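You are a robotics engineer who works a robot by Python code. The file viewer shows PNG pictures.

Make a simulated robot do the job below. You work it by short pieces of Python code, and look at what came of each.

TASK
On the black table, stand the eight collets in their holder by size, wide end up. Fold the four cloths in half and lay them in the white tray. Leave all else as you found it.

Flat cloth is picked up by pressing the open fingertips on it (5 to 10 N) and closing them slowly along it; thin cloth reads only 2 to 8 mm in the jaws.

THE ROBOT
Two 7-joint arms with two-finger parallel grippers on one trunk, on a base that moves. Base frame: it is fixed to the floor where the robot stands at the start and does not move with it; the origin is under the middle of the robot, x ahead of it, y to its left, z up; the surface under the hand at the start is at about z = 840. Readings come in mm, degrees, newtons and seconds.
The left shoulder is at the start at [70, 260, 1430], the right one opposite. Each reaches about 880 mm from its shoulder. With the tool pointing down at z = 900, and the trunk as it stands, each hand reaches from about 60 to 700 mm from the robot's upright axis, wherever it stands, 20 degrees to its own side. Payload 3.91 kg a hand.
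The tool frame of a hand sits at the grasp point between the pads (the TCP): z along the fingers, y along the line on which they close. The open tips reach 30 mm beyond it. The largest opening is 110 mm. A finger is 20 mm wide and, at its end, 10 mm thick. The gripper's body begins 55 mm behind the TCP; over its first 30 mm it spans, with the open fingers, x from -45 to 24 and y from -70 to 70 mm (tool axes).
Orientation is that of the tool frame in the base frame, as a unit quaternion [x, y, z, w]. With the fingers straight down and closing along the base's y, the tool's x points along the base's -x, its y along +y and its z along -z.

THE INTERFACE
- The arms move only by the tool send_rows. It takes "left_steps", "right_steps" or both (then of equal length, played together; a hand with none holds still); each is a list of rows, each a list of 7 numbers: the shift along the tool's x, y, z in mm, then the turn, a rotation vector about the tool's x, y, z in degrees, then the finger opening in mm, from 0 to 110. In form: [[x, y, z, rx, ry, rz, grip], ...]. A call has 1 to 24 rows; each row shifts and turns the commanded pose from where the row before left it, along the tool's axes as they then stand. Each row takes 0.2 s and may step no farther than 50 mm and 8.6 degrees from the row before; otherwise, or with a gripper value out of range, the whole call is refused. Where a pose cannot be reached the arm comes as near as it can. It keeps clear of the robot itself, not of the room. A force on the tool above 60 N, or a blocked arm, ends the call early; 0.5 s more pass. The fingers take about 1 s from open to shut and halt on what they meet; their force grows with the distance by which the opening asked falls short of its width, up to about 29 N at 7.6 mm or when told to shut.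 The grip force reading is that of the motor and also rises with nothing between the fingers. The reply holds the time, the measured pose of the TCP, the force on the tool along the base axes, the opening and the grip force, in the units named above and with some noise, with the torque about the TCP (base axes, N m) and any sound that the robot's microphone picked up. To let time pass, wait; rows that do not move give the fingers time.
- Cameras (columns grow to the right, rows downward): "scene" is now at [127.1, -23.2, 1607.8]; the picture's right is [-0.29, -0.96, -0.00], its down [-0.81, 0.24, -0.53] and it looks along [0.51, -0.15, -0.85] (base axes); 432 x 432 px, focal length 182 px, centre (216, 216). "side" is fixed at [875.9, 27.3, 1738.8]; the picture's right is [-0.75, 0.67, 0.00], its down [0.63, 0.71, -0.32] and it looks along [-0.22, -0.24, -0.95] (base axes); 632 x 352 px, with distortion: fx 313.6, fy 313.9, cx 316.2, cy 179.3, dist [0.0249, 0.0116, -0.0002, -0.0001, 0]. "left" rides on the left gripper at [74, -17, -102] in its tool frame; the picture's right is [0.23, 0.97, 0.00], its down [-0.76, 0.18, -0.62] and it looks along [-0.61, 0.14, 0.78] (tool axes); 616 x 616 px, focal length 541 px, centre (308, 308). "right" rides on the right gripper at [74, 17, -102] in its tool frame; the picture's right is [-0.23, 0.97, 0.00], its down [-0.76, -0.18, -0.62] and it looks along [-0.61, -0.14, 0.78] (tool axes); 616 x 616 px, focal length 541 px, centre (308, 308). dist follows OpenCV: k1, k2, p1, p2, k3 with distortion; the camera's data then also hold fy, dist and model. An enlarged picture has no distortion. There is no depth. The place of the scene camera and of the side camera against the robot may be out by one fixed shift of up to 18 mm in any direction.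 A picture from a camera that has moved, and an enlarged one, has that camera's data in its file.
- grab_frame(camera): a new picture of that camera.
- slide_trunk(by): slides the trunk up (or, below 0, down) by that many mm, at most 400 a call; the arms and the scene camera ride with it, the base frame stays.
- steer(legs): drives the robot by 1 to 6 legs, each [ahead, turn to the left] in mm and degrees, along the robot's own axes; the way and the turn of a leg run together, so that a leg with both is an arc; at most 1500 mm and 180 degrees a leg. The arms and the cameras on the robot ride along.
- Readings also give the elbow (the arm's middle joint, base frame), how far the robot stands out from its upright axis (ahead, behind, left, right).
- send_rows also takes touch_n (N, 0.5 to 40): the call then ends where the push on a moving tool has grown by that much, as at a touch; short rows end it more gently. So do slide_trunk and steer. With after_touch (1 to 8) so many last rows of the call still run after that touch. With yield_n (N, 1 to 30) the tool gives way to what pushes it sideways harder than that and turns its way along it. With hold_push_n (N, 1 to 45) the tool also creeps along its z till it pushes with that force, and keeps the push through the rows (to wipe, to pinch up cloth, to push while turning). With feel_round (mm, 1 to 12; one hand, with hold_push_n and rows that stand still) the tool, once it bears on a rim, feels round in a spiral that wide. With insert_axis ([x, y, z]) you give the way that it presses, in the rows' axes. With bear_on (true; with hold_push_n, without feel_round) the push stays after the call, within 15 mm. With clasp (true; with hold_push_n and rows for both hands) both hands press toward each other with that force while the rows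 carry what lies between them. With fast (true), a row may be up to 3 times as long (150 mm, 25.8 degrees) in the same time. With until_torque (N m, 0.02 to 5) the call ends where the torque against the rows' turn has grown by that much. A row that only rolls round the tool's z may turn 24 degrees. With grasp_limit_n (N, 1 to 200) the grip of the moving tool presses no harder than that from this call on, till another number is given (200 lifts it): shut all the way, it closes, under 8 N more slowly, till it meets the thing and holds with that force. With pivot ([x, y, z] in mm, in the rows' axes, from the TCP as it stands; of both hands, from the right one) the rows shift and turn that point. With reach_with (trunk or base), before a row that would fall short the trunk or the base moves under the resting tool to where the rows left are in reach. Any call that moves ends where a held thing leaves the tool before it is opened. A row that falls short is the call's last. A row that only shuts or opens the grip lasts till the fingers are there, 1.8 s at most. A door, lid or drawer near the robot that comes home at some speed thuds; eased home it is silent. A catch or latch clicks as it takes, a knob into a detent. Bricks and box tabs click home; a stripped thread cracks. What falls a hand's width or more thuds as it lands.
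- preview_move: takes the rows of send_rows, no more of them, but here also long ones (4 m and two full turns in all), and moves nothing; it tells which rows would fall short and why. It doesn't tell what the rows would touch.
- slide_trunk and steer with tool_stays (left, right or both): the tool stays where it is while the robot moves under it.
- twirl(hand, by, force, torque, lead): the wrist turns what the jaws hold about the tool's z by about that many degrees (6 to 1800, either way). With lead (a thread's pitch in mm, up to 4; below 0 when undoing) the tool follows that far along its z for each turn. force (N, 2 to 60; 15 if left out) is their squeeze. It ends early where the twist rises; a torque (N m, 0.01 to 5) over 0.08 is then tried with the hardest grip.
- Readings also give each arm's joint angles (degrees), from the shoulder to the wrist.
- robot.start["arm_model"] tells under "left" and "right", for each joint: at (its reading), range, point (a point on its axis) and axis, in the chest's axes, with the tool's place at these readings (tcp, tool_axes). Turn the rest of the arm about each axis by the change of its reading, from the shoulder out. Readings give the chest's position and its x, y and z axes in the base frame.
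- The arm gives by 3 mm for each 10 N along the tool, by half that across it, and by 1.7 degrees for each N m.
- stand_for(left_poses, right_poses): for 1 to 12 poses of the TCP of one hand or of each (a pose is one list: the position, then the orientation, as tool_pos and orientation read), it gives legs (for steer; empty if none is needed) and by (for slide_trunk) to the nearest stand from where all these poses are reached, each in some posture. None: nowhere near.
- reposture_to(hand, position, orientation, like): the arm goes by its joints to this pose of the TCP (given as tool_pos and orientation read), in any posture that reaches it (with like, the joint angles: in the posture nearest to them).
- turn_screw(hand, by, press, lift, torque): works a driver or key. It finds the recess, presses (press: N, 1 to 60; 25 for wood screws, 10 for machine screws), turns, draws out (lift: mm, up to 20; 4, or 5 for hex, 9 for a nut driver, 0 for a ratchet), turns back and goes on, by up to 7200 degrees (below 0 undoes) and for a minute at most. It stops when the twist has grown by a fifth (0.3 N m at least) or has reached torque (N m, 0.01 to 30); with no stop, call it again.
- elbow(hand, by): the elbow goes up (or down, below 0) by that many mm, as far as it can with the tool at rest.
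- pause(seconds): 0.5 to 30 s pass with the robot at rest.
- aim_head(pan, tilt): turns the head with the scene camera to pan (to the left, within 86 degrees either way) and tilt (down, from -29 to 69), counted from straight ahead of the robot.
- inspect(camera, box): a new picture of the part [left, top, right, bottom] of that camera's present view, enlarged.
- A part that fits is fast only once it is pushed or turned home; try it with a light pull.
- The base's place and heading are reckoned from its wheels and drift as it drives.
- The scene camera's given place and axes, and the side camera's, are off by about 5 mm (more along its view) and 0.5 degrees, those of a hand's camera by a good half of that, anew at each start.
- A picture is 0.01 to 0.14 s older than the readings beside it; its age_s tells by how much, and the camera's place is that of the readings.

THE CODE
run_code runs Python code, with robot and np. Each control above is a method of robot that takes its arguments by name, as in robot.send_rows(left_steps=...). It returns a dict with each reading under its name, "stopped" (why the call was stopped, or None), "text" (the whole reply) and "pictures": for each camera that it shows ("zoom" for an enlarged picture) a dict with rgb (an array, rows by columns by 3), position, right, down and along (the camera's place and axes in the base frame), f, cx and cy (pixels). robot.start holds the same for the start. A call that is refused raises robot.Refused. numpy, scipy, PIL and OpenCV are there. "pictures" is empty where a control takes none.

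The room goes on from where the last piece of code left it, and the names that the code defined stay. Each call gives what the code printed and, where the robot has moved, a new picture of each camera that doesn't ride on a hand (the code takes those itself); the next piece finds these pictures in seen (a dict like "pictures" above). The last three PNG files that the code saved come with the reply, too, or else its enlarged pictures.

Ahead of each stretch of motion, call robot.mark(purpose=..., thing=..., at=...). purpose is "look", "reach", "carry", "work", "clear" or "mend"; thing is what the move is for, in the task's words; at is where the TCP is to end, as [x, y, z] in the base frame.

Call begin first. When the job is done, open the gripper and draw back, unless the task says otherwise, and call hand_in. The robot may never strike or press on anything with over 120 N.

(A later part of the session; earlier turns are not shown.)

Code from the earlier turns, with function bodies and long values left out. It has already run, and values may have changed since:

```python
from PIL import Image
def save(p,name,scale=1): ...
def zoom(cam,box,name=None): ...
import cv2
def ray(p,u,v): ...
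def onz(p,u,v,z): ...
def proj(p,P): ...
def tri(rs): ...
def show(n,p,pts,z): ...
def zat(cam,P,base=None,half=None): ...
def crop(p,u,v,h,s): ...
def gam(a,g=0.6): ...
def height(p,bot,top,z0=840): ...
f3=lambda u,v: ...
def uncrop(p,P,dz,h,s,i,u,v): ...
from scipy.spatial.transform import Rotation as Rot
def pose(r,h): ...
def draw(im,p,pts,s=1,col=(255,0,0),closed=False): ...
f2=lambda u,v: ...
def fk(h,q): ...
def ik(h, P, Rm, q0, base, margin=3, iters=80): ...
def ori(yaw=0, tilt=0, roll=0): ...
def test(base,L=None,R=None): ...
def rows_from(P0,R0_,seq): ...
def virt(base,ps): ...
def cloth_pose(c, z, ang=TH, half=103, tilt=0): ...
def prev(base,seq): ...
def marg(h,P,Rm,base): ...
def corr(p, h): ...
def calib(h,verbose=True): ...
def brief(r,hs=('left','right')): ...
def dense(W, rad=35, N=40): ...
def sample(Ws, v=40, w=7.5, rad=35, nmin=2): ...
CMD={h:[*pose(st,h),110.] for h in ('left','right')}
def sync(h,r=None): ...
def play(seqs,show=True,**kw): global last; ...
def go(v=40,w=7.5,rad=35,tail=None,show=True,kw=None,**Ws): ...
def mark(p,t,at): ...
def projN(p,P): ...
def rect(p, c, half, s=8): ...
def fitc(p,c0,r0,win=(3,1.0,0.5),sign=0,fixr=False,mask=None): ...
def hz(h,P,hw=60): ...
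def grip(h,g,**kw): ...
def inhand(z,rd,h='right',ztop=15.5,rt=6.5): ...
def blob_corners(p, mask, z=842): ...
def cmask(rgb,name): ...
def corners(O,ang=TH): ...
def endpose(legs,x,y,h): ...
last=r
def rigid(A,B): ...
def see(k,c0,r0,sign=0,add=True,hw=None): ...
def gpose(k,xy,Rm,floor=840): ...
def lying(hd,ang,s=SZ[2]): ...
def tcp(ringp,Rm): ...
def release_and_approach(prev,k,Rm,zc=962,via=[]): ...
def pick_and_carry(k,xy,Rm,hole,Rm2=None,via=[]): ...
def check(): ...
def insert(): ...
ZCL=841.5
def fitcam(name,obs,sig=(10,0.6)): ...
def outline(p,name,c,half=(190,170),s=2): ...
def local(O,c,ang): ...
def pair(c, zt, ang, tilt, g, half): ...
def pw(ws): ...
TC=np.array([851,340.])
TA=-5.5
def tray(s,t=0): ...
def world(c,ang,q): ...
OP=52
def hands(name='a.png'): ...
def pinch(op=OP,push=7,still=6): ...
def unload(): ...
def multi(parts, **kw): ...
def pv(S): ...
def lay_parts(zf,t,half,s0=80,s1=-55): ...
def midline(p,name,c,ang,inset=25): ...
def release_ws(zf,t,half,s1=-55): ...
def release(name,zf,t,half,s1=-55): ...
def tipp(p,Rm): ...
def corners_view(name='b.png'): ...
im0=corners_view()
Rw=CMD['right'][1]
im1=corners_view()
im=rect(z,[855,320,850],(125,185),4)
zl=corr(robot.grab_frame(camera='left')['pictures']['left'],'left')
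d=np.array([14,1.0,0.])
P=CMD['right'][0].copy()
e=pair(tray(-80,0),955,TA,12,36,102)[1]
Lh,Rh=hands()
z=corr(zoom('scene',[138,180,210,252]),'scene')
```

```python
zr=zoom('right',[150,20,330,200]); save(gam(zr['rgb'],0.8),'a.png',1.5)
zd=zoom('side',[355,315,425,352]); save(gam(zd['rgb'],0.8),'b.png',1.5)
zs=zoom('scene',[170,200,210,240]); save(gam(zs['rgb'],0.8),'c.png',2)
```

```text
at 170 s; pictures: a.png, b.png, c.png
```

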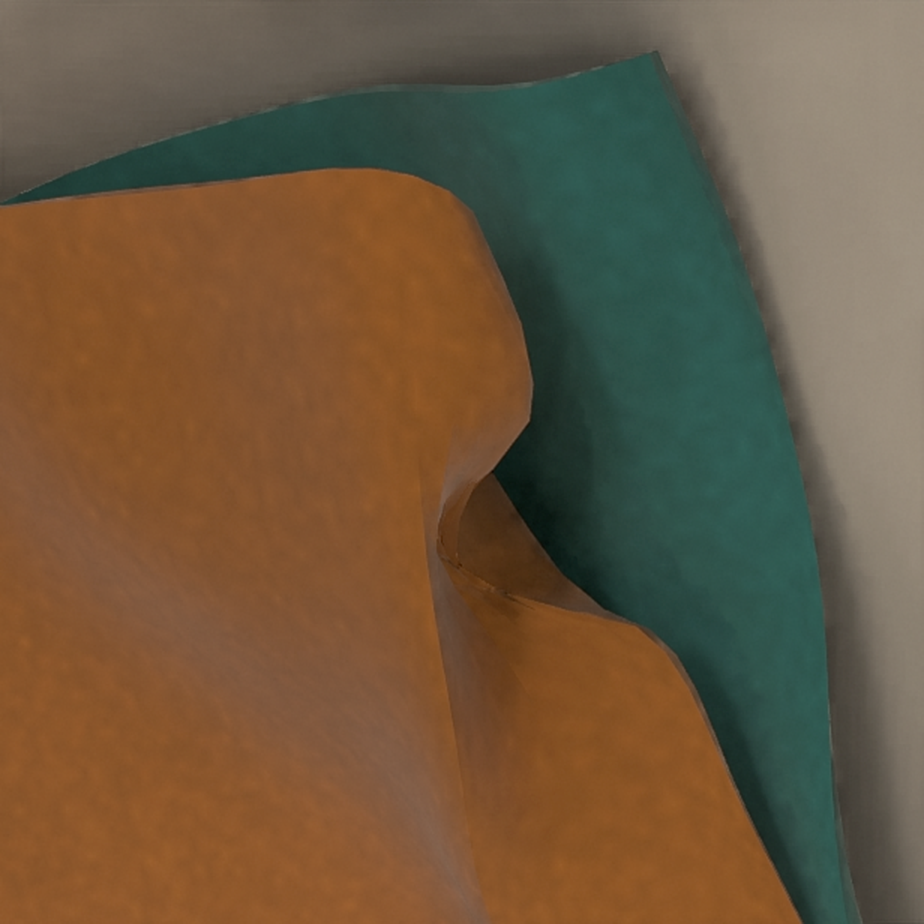

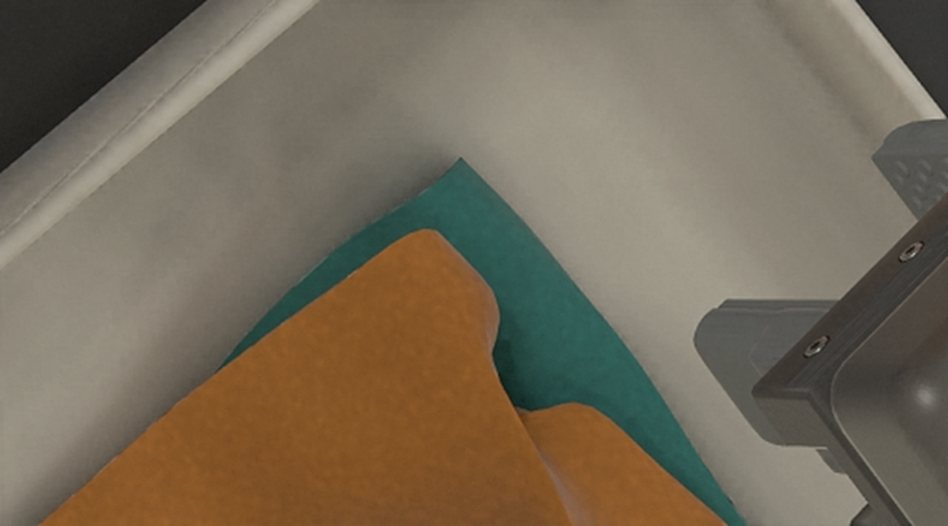

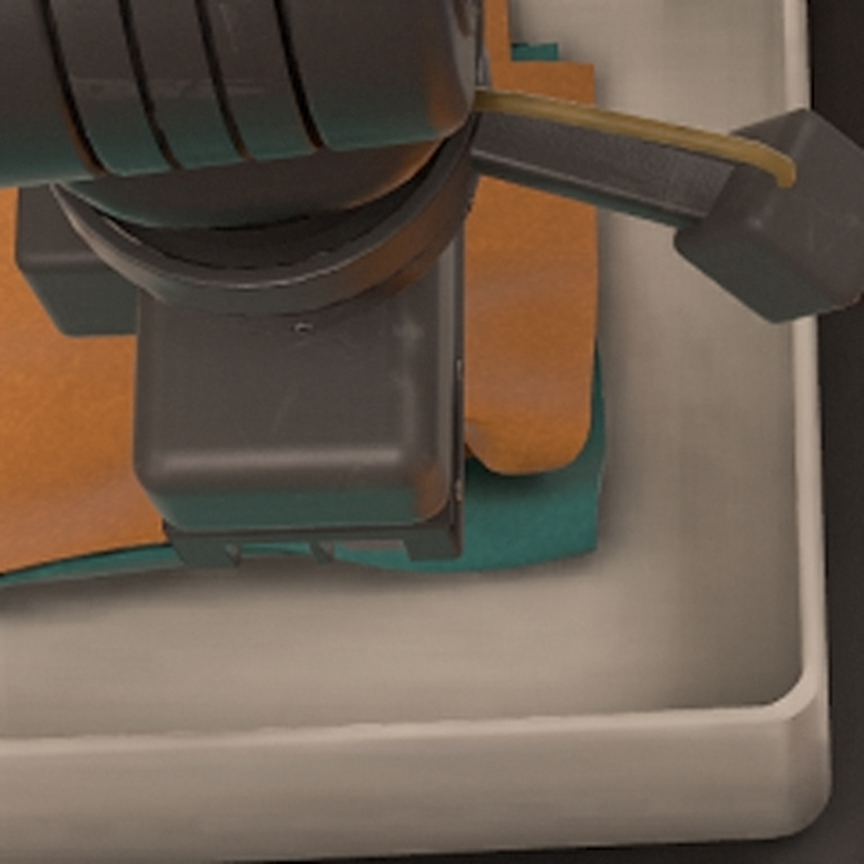

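```python
print('bunch',tri([ray(corr(zr,'right'),440/1.5,185/1.5),ray(corr(zd,'side'),428/1.5,229/1.5)]),tri([ray(corr(zr,'right'),530/1.5,415/1.5),ray(corr(zd,'side'),497/1.5,335/1.5)]))
Zr=corr(zoom('scene',[35,230,150,345]),'scene'); 
O=outline(Zr,'red',np.array([580,640.])); cr=corners(O); print(cr)
cR=cr.mean(0); d=(cr[0]+cr[3]-cr[1]-cr[2]); aR=np.degrees(np.arctan2(-d[0],d[1])); print(cR,aR)
gR=midline(Zr,'red',cR,aR); print(gR)
Image.fromarray(rect(Zr,[580,640,ZCL],(190,170),2)).save('a.png')
zw=corr(zoom('scene',[0,160,110,350],'b.png'),'scene')
print('table left edge',onz(corr(seen['scene'],'scene'),83,199,840),onz(corr(seen['scene'],'scene'),30,338,840),'box corner at z 840/900/1000',[onz(corr(seen['scene'],'scene'),57,224,z) for z in (840,900,1000)])
```

```text
bunch (array([802. , 216.7, 862.7]), [0.13962002914109609, 0.13962002914105714]) (array([805. , 238. , 855.7]), [1.0318938930570116, 1.0318938930570485])
[[741.  753.5]
 [723.5 503.5]
 [433.  526. ]
 [450.  779.5]]
[586.9 640.6] -3.919800417888301
  y 98 near -142.1 far 147.2
  y -109 near -146.4 far 145.8
(array([587.6, 635.3]), -4.694152575364921, 103.31831264270842)
table left edge [1033.8  792.6  840. ] [430.6 835.5 840. ] box corner at z 840/900/1000 [array([896.2, 881.2, 840. ]), array([855. , 826.9, 900. ]), array([ 786.3,  736.5, 1000. ])]
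at 170 s; pictures: a.png, b.png
```

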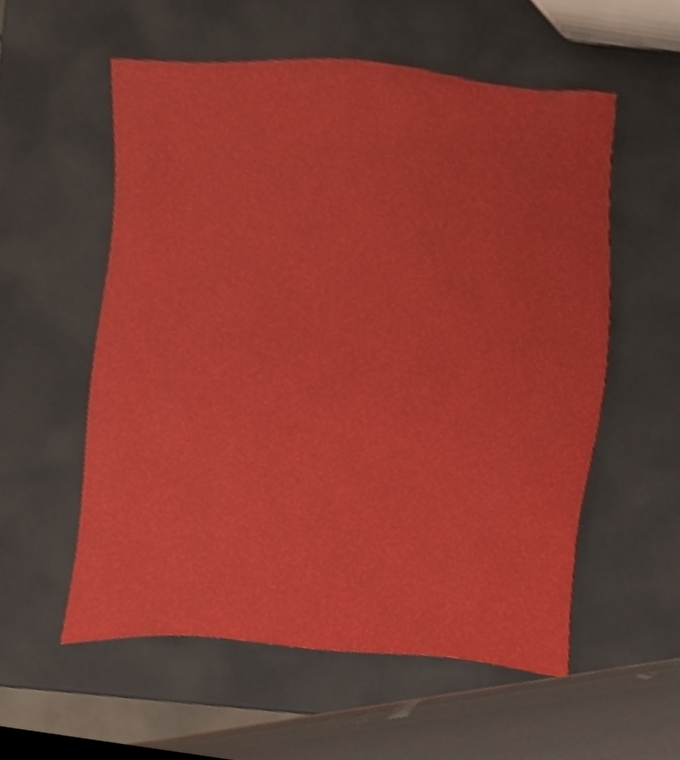

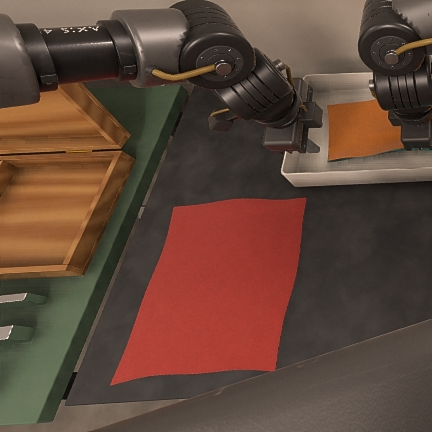

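```python
c,a_,hf=gR
for hdg in (30,34,38,42):
    B_=(243,192,hdg,1427); print(hdg,[[marg(h,*w[i][:2],B_)[0] for i,h in enumerate(('left','right'))] for w in (pair(c,842,a_,0,OP,hf),pair(c,980,a_,0,0,hf),pair(c+[10,-15],1050,a_+8,0,0,hf))])
Zt_=corr(zoom('side',[280,85,430,215]),'side'); O=outline(Zt_,'tan',np.array([510,-212.])); ct=corners(O); print(ct)
cN=ct.mean(0); d=(ct[0]+ct[3]-ct[1]-ct[2]); aN=np.degrees(np.arctan2(-d[0],d[1])); print(cN,aN); save(Zt_,'a.png')
c,a_,hf=np.array([510,-218.]),-8,102
for hdg in (-25,-30,-35,-42):
    B_=(243,192,hdg,1427); print(hdg,[[marg(h,*w[i][:2],B_)[0] for i,h in enumerate(('left','right'))] for w in (pair(c,842,a_,0,OP,hf),pair(c,980,a_,0,0,hf),pair(c+[25,25],1050,a_-15,0,0,hf))])
```

```text
30 [[26, -1], [26, -1], [20, 2]]
34 [[26, 2], [20, 2], [20, 8]]
38 [[20, 8], [20, 8], [20, 14]]
42 [[-1, 14], [20, 14], [20, 14]]
[[ 669.5 -113. ]
 [ 635.  -359.5]
 [ 347.5 -316.5]
 [ 384.5  -92. ]]
[ 509.1 -220.2] -8.631863460471475
-25 [[-1, 26], [-1, 20], [2, 20]]
-30 [[2, 26], [2, 20], [8, 20]]
-35 [[8, 26], [8, 20], [14, 20]]
-42 [[14, 26], [14, 20], [20, 20]]
at 170 s; pictures: a.png
```

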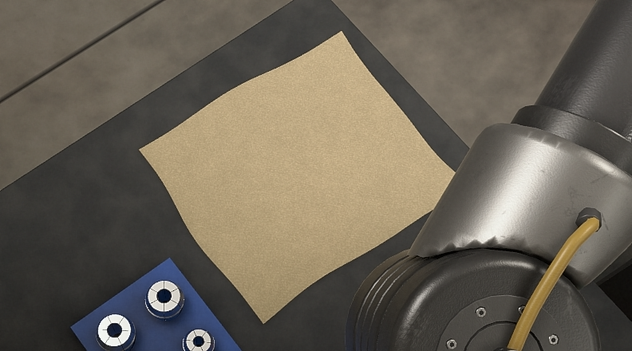

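```python
c,a_,hf=gR; mark('reach','red cloth',pair(c,847,a_,0,OP,hf)[1][0])
r=robot.steer(legs=[[0,29]]); last=r; brief(r); sync('left'); sync('right')
Lh,Rh=hands(); C2=corr(robot.grab_frame(camera='scene')['pictures']['scene'],'scene')
Image.fromarray(np.hstack([rect(p,[580,640,ZCL],(190,170),1.7) for p in (Lh,Rh,C2)])).save('b.png')
```

```text
t=172.2 stopped=None
 left pos [591.0, 671.4, 985.1] q [0.549, 0.829, 0.087, 0.056] F [-0.4, 0.3, 0.1] w 36.4 gf 0.0 J [84, 20, -119, 86, -51, -14, 51]
 right pos [667.8, 483.6, 984.0] q [0.827, -0.552, 0.06, -0.09] F [-0.1, 0.1, -0.1] w 34.4 gf 0.1 J [76, 0, -107, 80, -72, -23, 95]
 base [240.2, 190.6, 37.2] chest [243.1, 193.1, 1426.9]
at 172 s; pictures: scene, side, a.png, b.png
```

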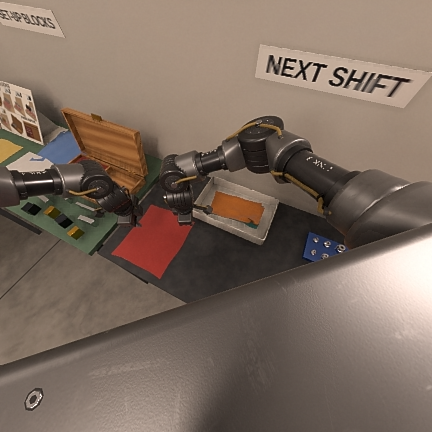

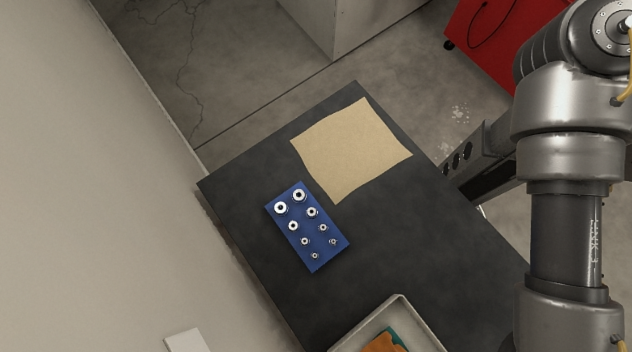

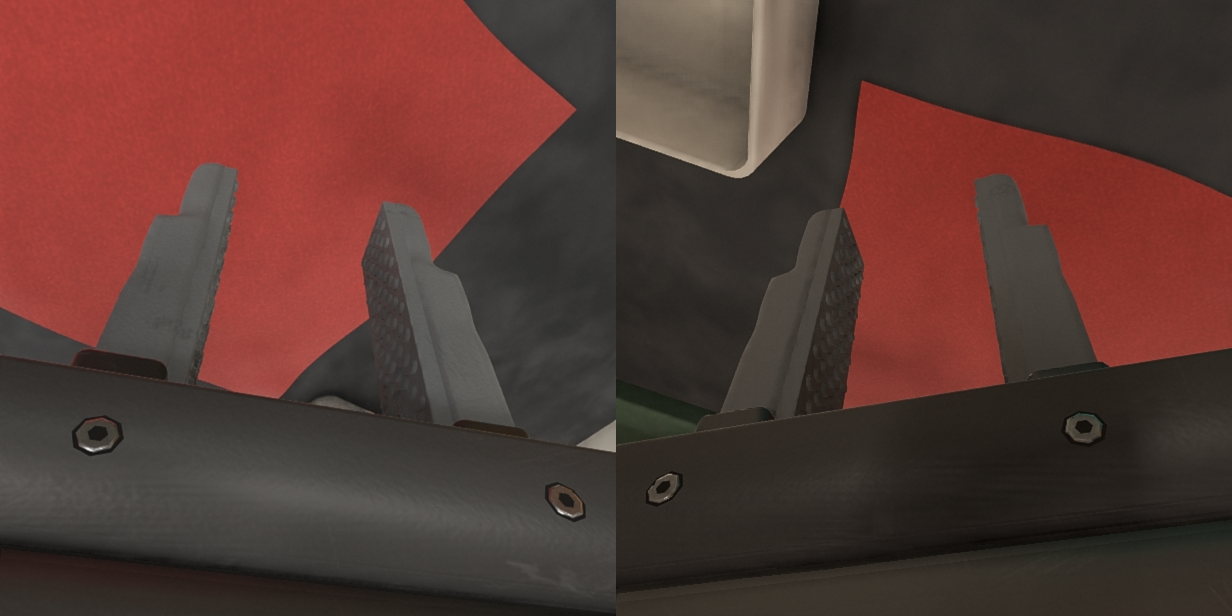

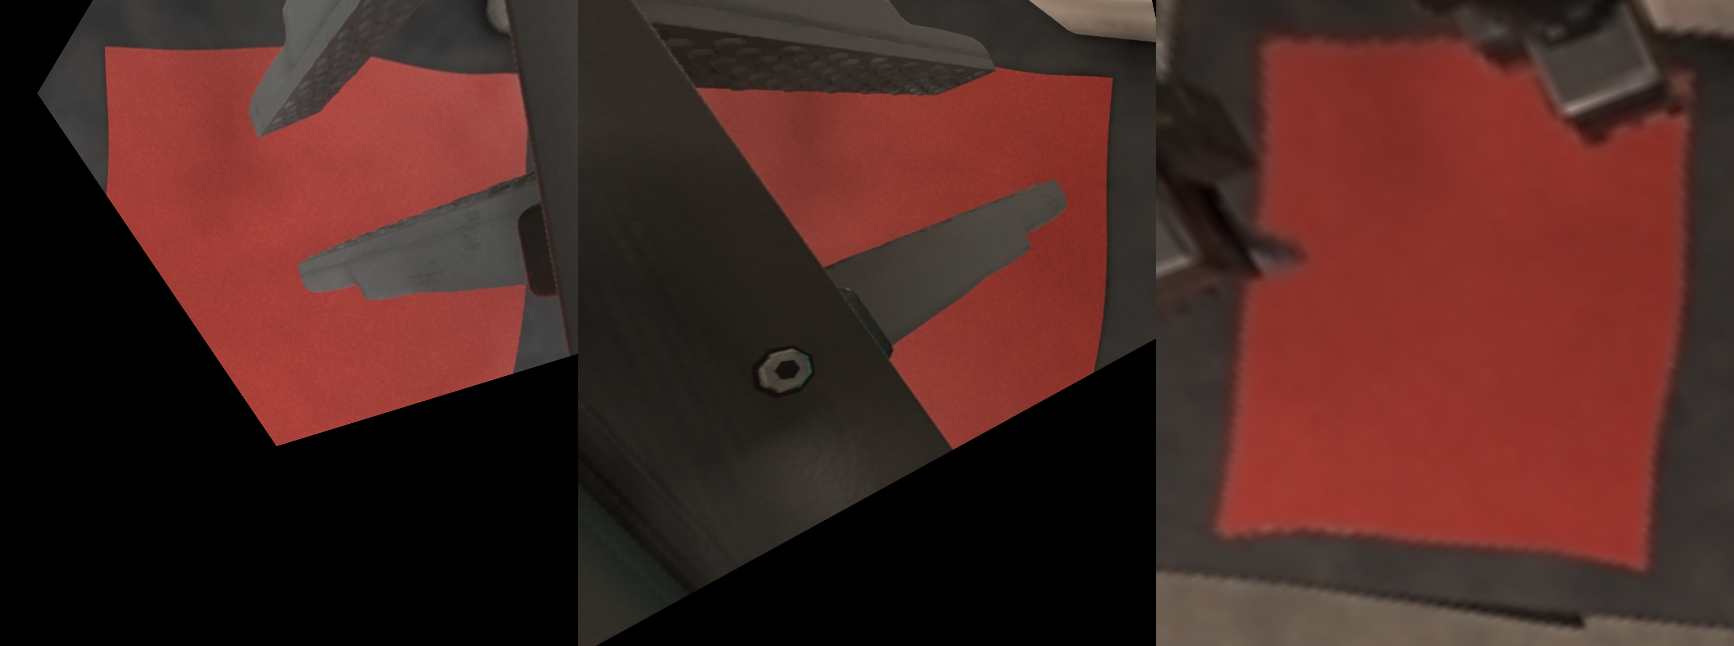

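```python
FL=onz(Lh,576,109,ZCL); FR=onz(Rh,862-616,81,ZCL); print(FL,FR)
Z2=corr(zoom('scene',[100,195,205,300]),'scene'); c2=corners(outline(Z2,'red',np.array([580,640.]))); print(c2)
f,t,e=rigid([cr[0],cr[1]],[FL,FR]); print(t,e)
f2_,t2,e2=rigid([cr[0],cr[2],cr[3]],[c2[0],c2[2],c2[3]]); print(t2,e2,f(gR[0]),f2_(gR[0]))
c=f(gR[0])+[1.0,0]; a_=gR[1]+t; hf=102.0; print(c,a_)
b=pair(c,846,a_,0,OP,hf); mark('reach','red cloth',b[1][0])
S=multi([(pair(c,900,a_,0,OP,hf),34),(b,24)],rad=30); print(pv(S))
r=play(S)
r0={h:np.array(last[h+'_wrist_torque']) for h in CMD}
mark('work','red cloth',CMD['right'][0])
r=play({h:[(CMD[h][0],CMD[h][1],float(OP))]*6 for h in CMD},hold_push_n=8)
for h in CMD: print(h,r0[h],last[h+'_wrist_torque'],last.get(h+'_mean force'),pose(last,h)[1].apply([0,0,1]).round(4).tolist())
hands();
```

```text
[742.7 748.5 841.5] [724.1 496.1 841.5]
[[746.  743. ]
 [702.5 494.5]
 [435.5 519.5]
 [456.  772. ]]
-0.20162501954502932 [1.3 1.3]
-0.6976239560707649 [0.3 0.3 0.6] [588.8 629.6] [591.5 626.6]
[589.8 629.6] -4.8957775949099505
every row is in reach
t=174.3 stopped=None
 left pos [598.8, 730.5, 876.3] q [0.736, 0.677, -0.001, -0.001] F [0.0, 0.3, 0.2] w 51.2 gf 0.1 J [70, 5, -126, 37, -50, 15, 1]
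 right pos [582.1, 527.3, 876.1] q [-0.675, 0.738, 0.0, -0.001] F [-0.4, -0.1, -0.1] w 51.2 gf 0.1 J [61, -16, -105, 42, -65, -14, 101]
 base [240.2, 190.6, 37.2] chest [244.1, 192.2, 1426.7] left joints allow a turn about the tool's z of: [190.0, -360.0] | right joints allow a turn about the tool's z of: [110.0, -130.0]
t=175.6 stopped=None
 left pos [599.2, 730.9, 872.1] q [0.736, 0.678, 0.003, -0.001] F [-1.4, -0.7, 6.3] w 51.2 gf 0.0 J [69, 4, -127, 34, -49, 16, 1]
 right pos [581.9, 527.8, 871.7] q [-0.676, 0.737, 0.001, 0.001] F [0.8, 0.6, 9.7] w 51.2 gf 0.1 J [60, -17, -106, 40, -64, -13, 100]
 base [240.2, 190.6, 37.2] chest [242.4, 190.7, 1426.8] left joints allow a turn about the tool's z of: [190.0, -200.0] | right joints allow a turn about the tool's z of: [120.0, -130.0]
left [-0.1  0.   0. ] [-0.03, 0.01, -0.02] [-0.57, 0.01, 5.49] [0.0031, 0.0055, -1.0]
right [ 0.  -0.1 -0. ] [0.03, 0.01, 0.0] [0.41, 0.69, 4.55] [0.0001, 0.0028, -1.0]
at 176 s; pictures: scene, side, a.png
```

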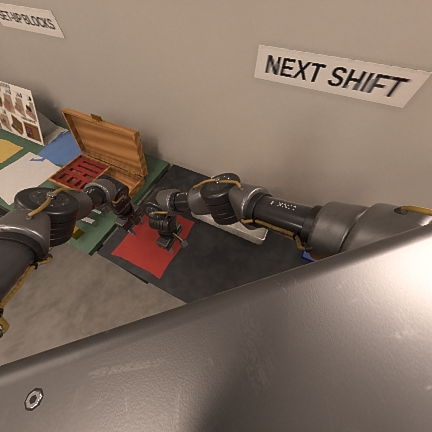

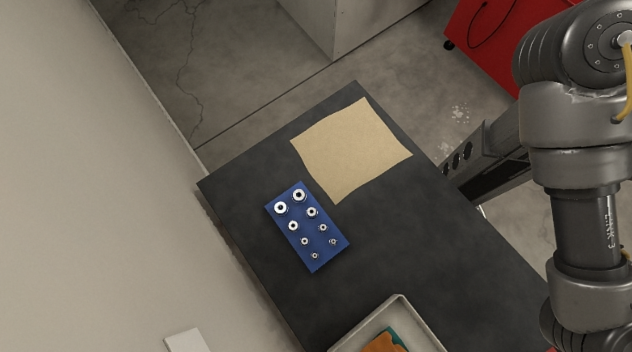

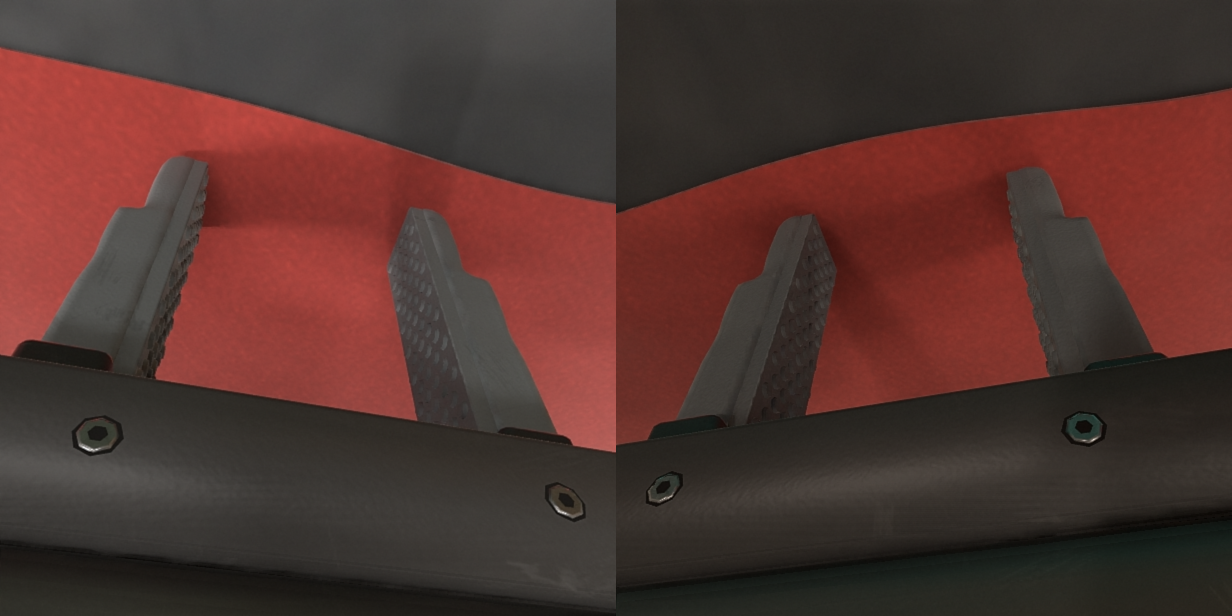

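```python
print({h:r0[h].tolist() for h in r0})
gs=[48,44,40,36,32,28,24,20,16,12,6,0,0]
r=play({h:[(CMD[h][0],CMD[h][1],float(g)) for g in gs] for h in CMD},hold_push_n=8)
Lh,Rh=hands(); Z3=corr(zoom('scene',[100,195,205,300],'b.png'),'scene')
Q=local(corners(outline(Z3,'red',np.array([580,640.]))),c,a_); print(Q, local(c2,c,a_))
```

```text
{'left': [-0.05, 0.01, 0.0], 'right': [0.03, -0.07, -0.01]}
t=185.7 stopped=None
 left pos [600.2, 730.4, 872.0] q [0.737, 0.676, 0.003, -0.001] F [0.2, -0.6, 8.1] w 2.4 gf 28.3 J [69, 4, -127, 34, -49, 16, 0]
 right pos [581.0, 527.8, 871.7] q [-0.675, 0.738, 0.002, 0.001] F [0.0, 0.6, 9.3] w 6.4 gf 3.1 J [60, -17, -105, 40, -64, -14, 100]
 base [240.2, 190.6, 37.2] chest [242.7, 190.8, 1426.7] left joints allow a turn about the tool's z of: [190.0, -200.0] | right joints allow a turn about the tool's z of: [120.0, -130.0]
[[  83.3  118.9]
 [  14.8 -123.3]
 [-126.8 -122.4]
 [-126.4  130.5]] [[ 145.9  126.3]
 [ 123.8 -125. ]
 [-144.3 -122.9]
 [-145.5  130.4]]
at 186 s; pictures: scene, side, a.png, b.png
```

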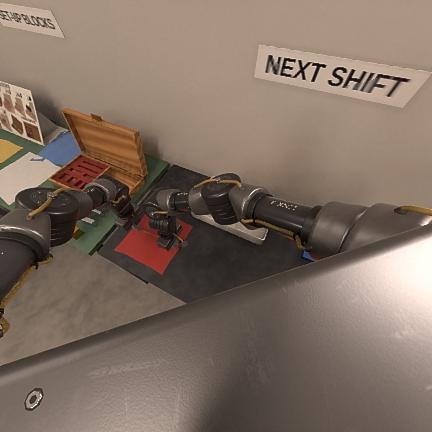

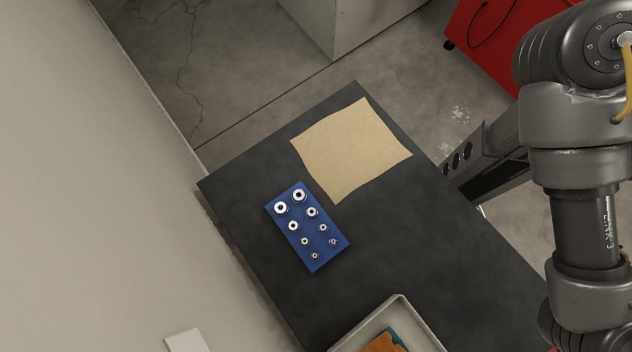

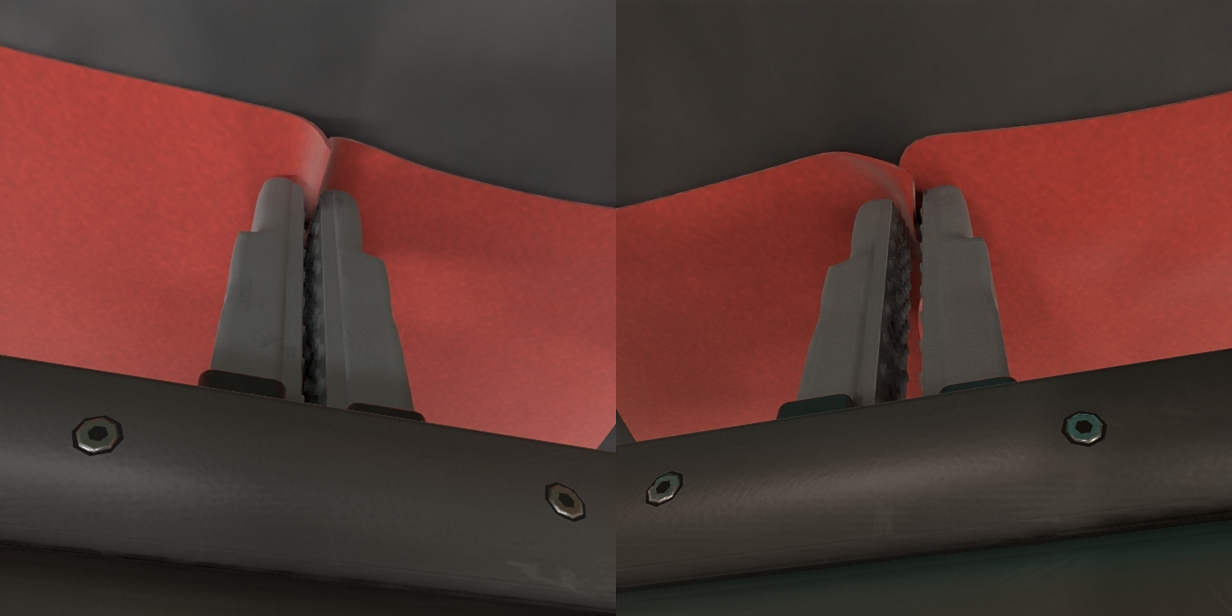

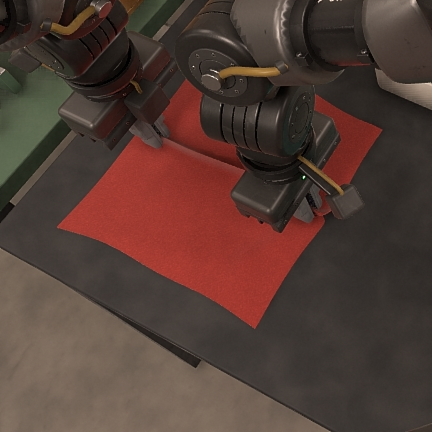

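```python
z=zoom('right',[200,110,420,330]); z2_=zoom('left',[200,110,420,330]); Image.fromarray(np.hstack([gam(z2_['rgb'],0.7),gam(z['rgb'],0.7)])).resize((1848,924)).save('a.png')
z=zoom('scene',[165,232,195,262]); save(gam(z['rgb'],0.8),'b.png',2)
print(local(onz(Z3,383,128,ZCL)[:2],c,a_), last['text'])
```

```text
[ 125.6 -129.5] clock: 185.7
left_tool_pos: [600.2, 730.4, 872.0]
left_orientation: [0.737, 0.676, 0.003, -0.001]
left_contact_force: [0.2, -0.6, 8.1]
left_mean force: [0.19, -0.73, 8.09]
left_wrist_torque: [-0.02, 0.0, 0.01]
left_width: 2.4
left_grasp_force: 28.3
left_joint angles: [68.6, 4.1, -126.9, 33.5, -49.4, 16.2, 0.4]
left_elbow: [416.0, 653.1, 1271.0]
right_tool_pos: [581.0, 527.8, 871.7]
right_orientation: [-0.675, 0.738, 0.002, 0.001]
right_contact_force: [0.0, 0.6, 9.3]
right_mean force: [-0.5, 0.68, 7.97]
right_wrist_torque: [-0.08, -0.02, 0.0]
right_width: 6.4
right_grasp_force: 3.1
right_joint angles: [59.9, -16.9, -105.3, 39.9, -63.9, -13.9, 99.9]
right_elbow: [613.0, 321.0, 1242.0]
left joints allow a turn about the tool's z of: [190.0, -200.0]
right joints allow a turn about the tool's z of: [120.0, -130.0]
trunk travel left (down, up): [-937.0, 3.0]
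robot x, y, heading: [240.2, 190.6, 37.2]
stands out: [670.0, 280.0, 340.0, 330.0]
chest position: [242.7, 190.8, 1426.7]
chest axes: [[0.7952, 0.6063, 0.0012], [-0.6063, 0.7952, 0.0003], [-0.0008, -0.001, 1.0]]
head pan, tilt: [-16.6, 58.1]
at 186 s; pictures: a.png, b.png
```

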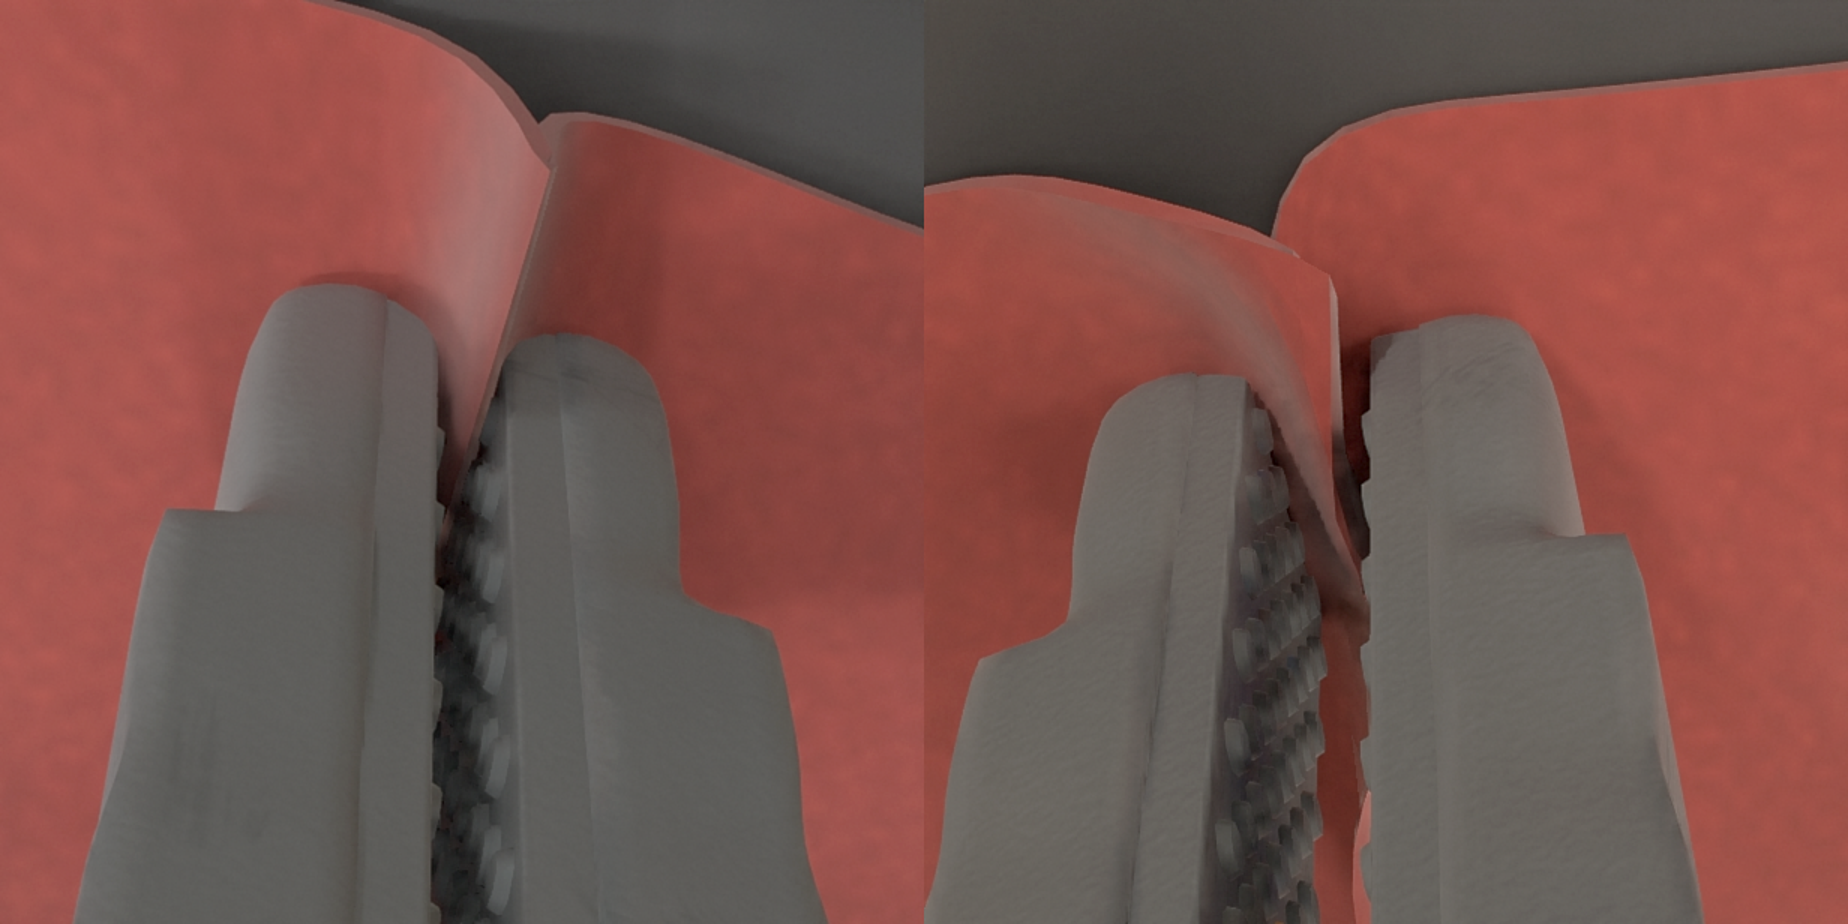

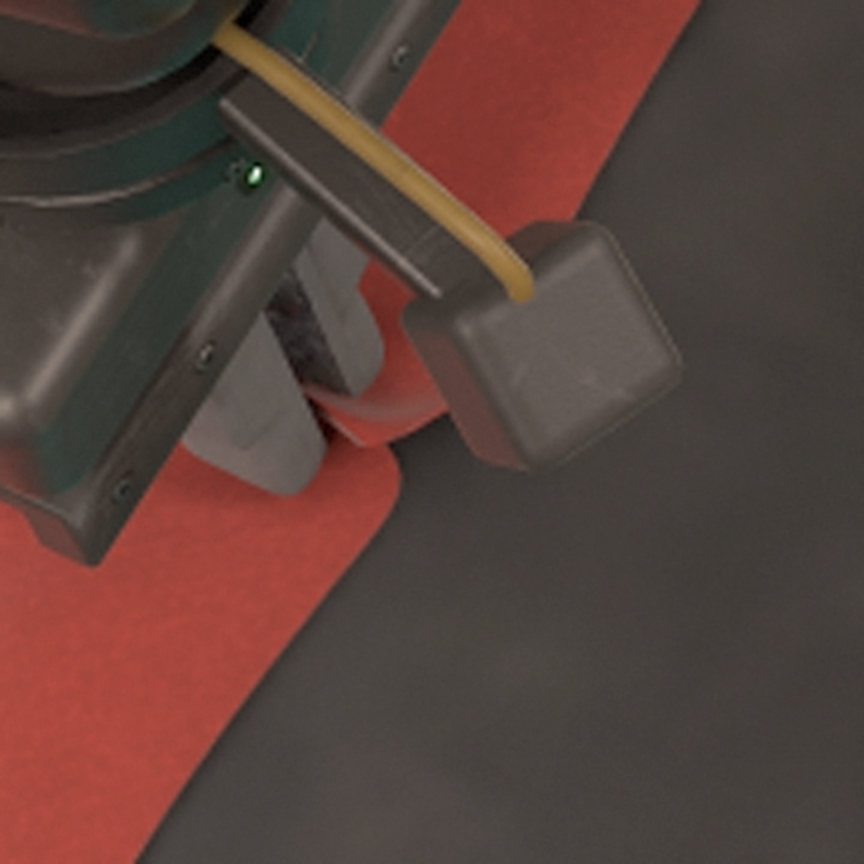

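```python
r=play({'right':[(CMD['right'][0],CMD['right'][1],0.)]},grasp_limit_n=25)
z=zoom('right',[200,110,420,330]); save(gam(z['rgb'],0.7),'a.png')
```

```text
t=186.2 stopped=None
 right pos [581.0, 527.9, 871.8] q [-0.676, 0.737, 0.003, 0.002] F [-1.2, 0.6, 9.3] w 2.8 gf 17.0 J [60, -17, -105, 40, -64, -14, 100]
 base [240.2, 190.6, 37.2] chest [242.4, 190.6, 1426.7] right joints allow a turn about the tool's z of: [120.0, -130.0]
at 186 s; pictures: scene, side, a.png
```

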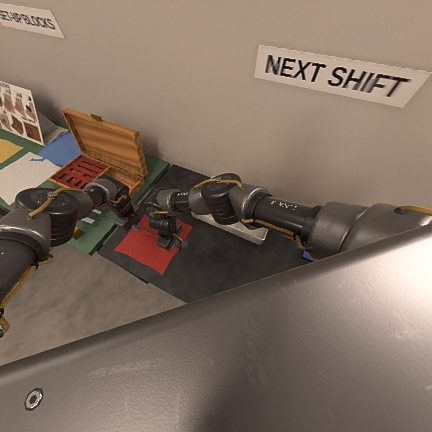

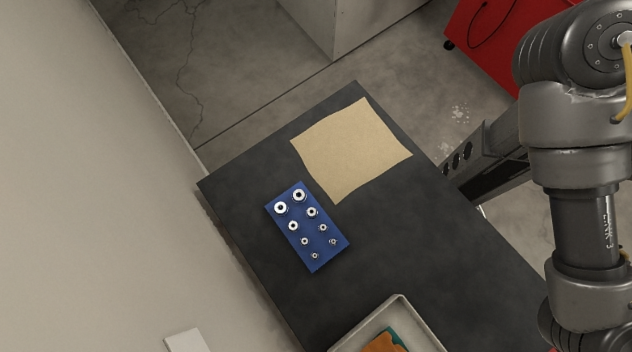

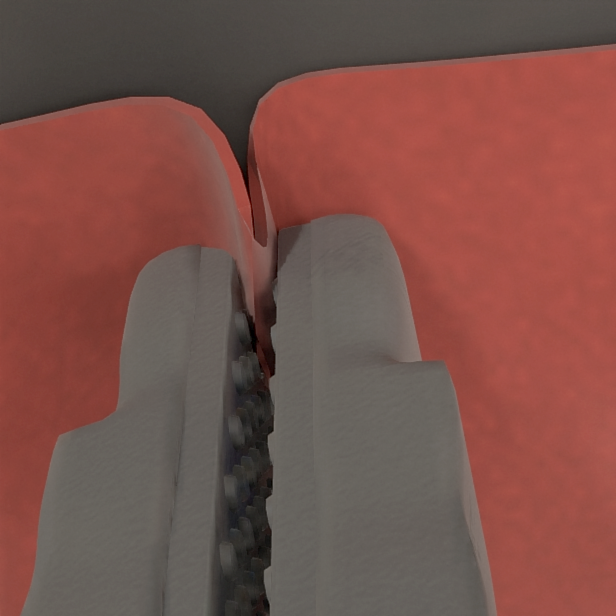

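```python
for h in CMD: sync(h)
CMD['left'][0]=CMD['left'][0]-[0,0,2.4]; CMD['right'][0]=CMD['right'][0]-[0,0,2.6]
hf=float(np.linalg.norm((CMD['left'][0]-CMD['right'][0])[:2])/2)-0.6; print(hf)
def about(p,deg,o=(243,192)): return np.array(o)+Rot.from_euler('z',deg,degrees=True).apply([p[0]-o[0],p[1]-o[1],0])[:2]
ce=about(tray(-160,30),28); print(ce)
e=pair(ce,1062,-12+28,8,0,hf); mark('work','red cloth',e[1][0])
S=multi([(pair(c+[0,-3],975,a_+2,0,0,hf),24),(e,26)],rad=45); print(pv(S))
r=play(S); Lh,Rh=hands(); zs=corr(zoom('scene',[70,160,230,320],'b.png'),'scene')
```

```text
101.05431618972212
[551.  574.6]
every row is in reach
t=189.2 stopped=None
 left pos [519.3, 671.5, 1090.9] q [0.601, 0.796, 0.054, 0.041] F [0.1, -0.2, -0.1] w 2.4 gf 28.3 J [91, 33, -107, 108, -69, -11, 52]
 right pos [575.1, 477.4, 1090.7] q [0.796, -0.602, 0.045, -0.052] F [-0.8, 0.1, -0.2] w 2.4 gf 28.6 J [96, -10, -113, 98, -71, -4, 129]
 base [240.2, 190.6, 37.2] chest [243.7, 192.3, 1427.5] left joints allow a turn about the tool's z of: [230.0, -120.0] | right joints allow a turn about the tool's z of: [40.0, -220.0]
at 190 s; pictures: scene, side, a.png, b.png
```

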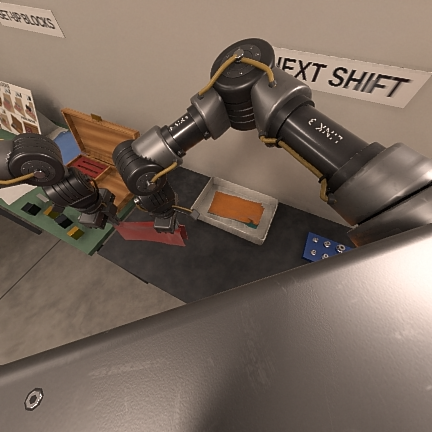

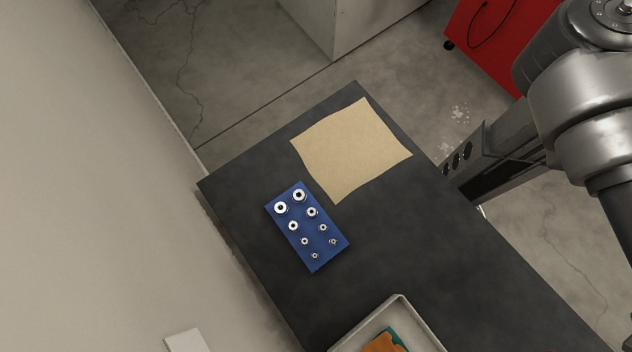

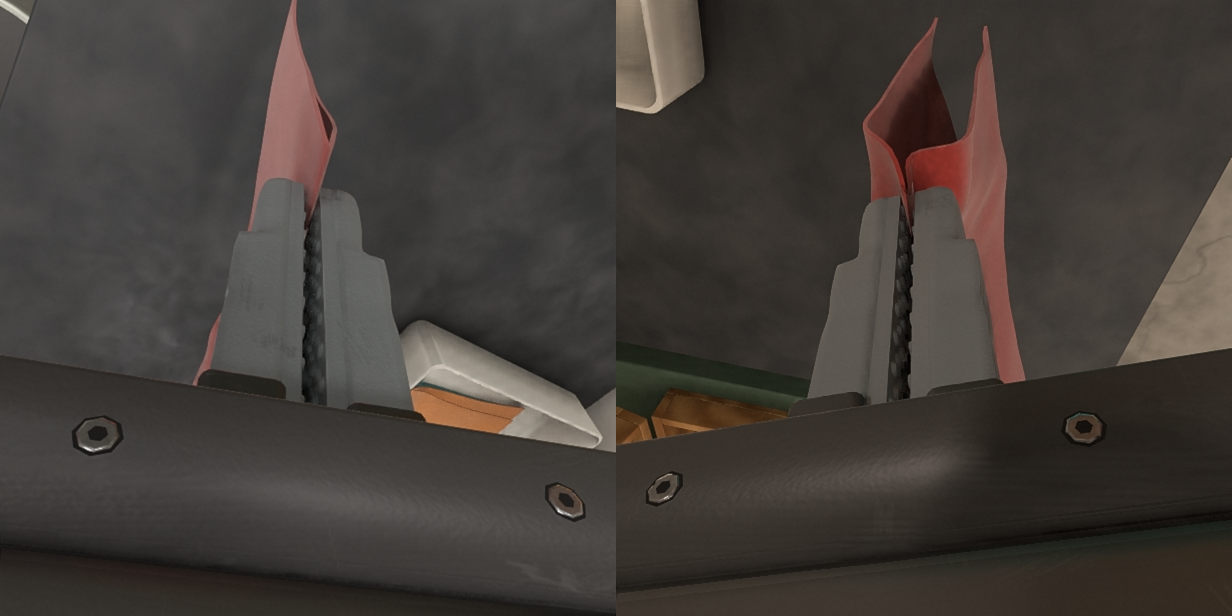

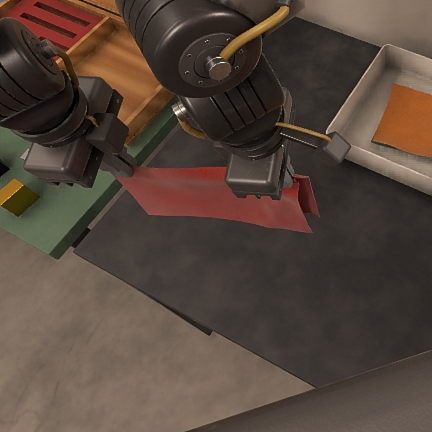

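```python
for n,rs in dict(Rnear=[ray(zs,312,233),ray(Rh,986-616,27)],Rfar=[ray(zs,320,217),ray(Rh,937-616,18)],Lnear=[ray(zs,149,214),ray(Lh,295,-3)]).items():
    P,e=tri(rs); print(n,P,local(P[:2],ce,16),e)
mark('carry','red cloth',pair(tray(-52),866,TA,18,0,hf)[1][0])
r=robot.steer(legs=[[0,-27]]); last=r; brief(r); sync('left'); sync('right')
Lh,Rh=hands(); zs=corr(zoom('scene',[110,165,310,285],'b.png'),'scene')
def trayview(ps,name='c.png',z=899):
    out=[]
    for p in ps:
        im=rect(p,[TC[0],TC[1],z],(150,210),1.5).copy(); q=np.array([tray(a,b) for a,b in ((118,181),(118,-181),(-118,-181),(-118,181))])
        cv2.polylines(im,[np.round(np.c_[(TC[1]+210-q[:,1])*1.5,(TC[0]+150-q[:,0])*1.5]).astype(np.int32)],True,(0,255,0),1); out.append(im)
    Image.fromarray(np.hstack(out)).save(name)
trayview([Lh,Rh,zs])
```

```text
Rnear [570.2 454.7 932.3] [ -14.7 -120.6] [1.1192030363322787, 1.1192030363322996]
Rfar [589.6 448.1 953.3] [   2.2 -132.2] [1.4179704133505584, 1.4179704133505042]
Lnear [520.7 702.  920.9] [  6.  130.8] [3.3065378534308816, 3.3065378534307457]
t=192.4 stopped=None
 left pos [705.5, 497.2, 1090.4] q [0.769, 0.635, 0.043, 0.053] F [-0.1, -0.1, 0.5] w 2.4 gf 28.5 J [91, 33, -107, 108, -69, -11, 52]
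 right pos [668.1, 298.4, 1090.7] q [-0.635, 0.77, -0.057, 0.04] F [0.0, 0.6, 0.4] w 2.4 gf 28.9 J [95, -10, -113, 98, -71, -4, 129]
 base [243.3, 192.5, 10.6] chest [243.3, 194.3, 1427.4]
at 194 s; pictures: scene, side, a.png, b.png, c.png
```

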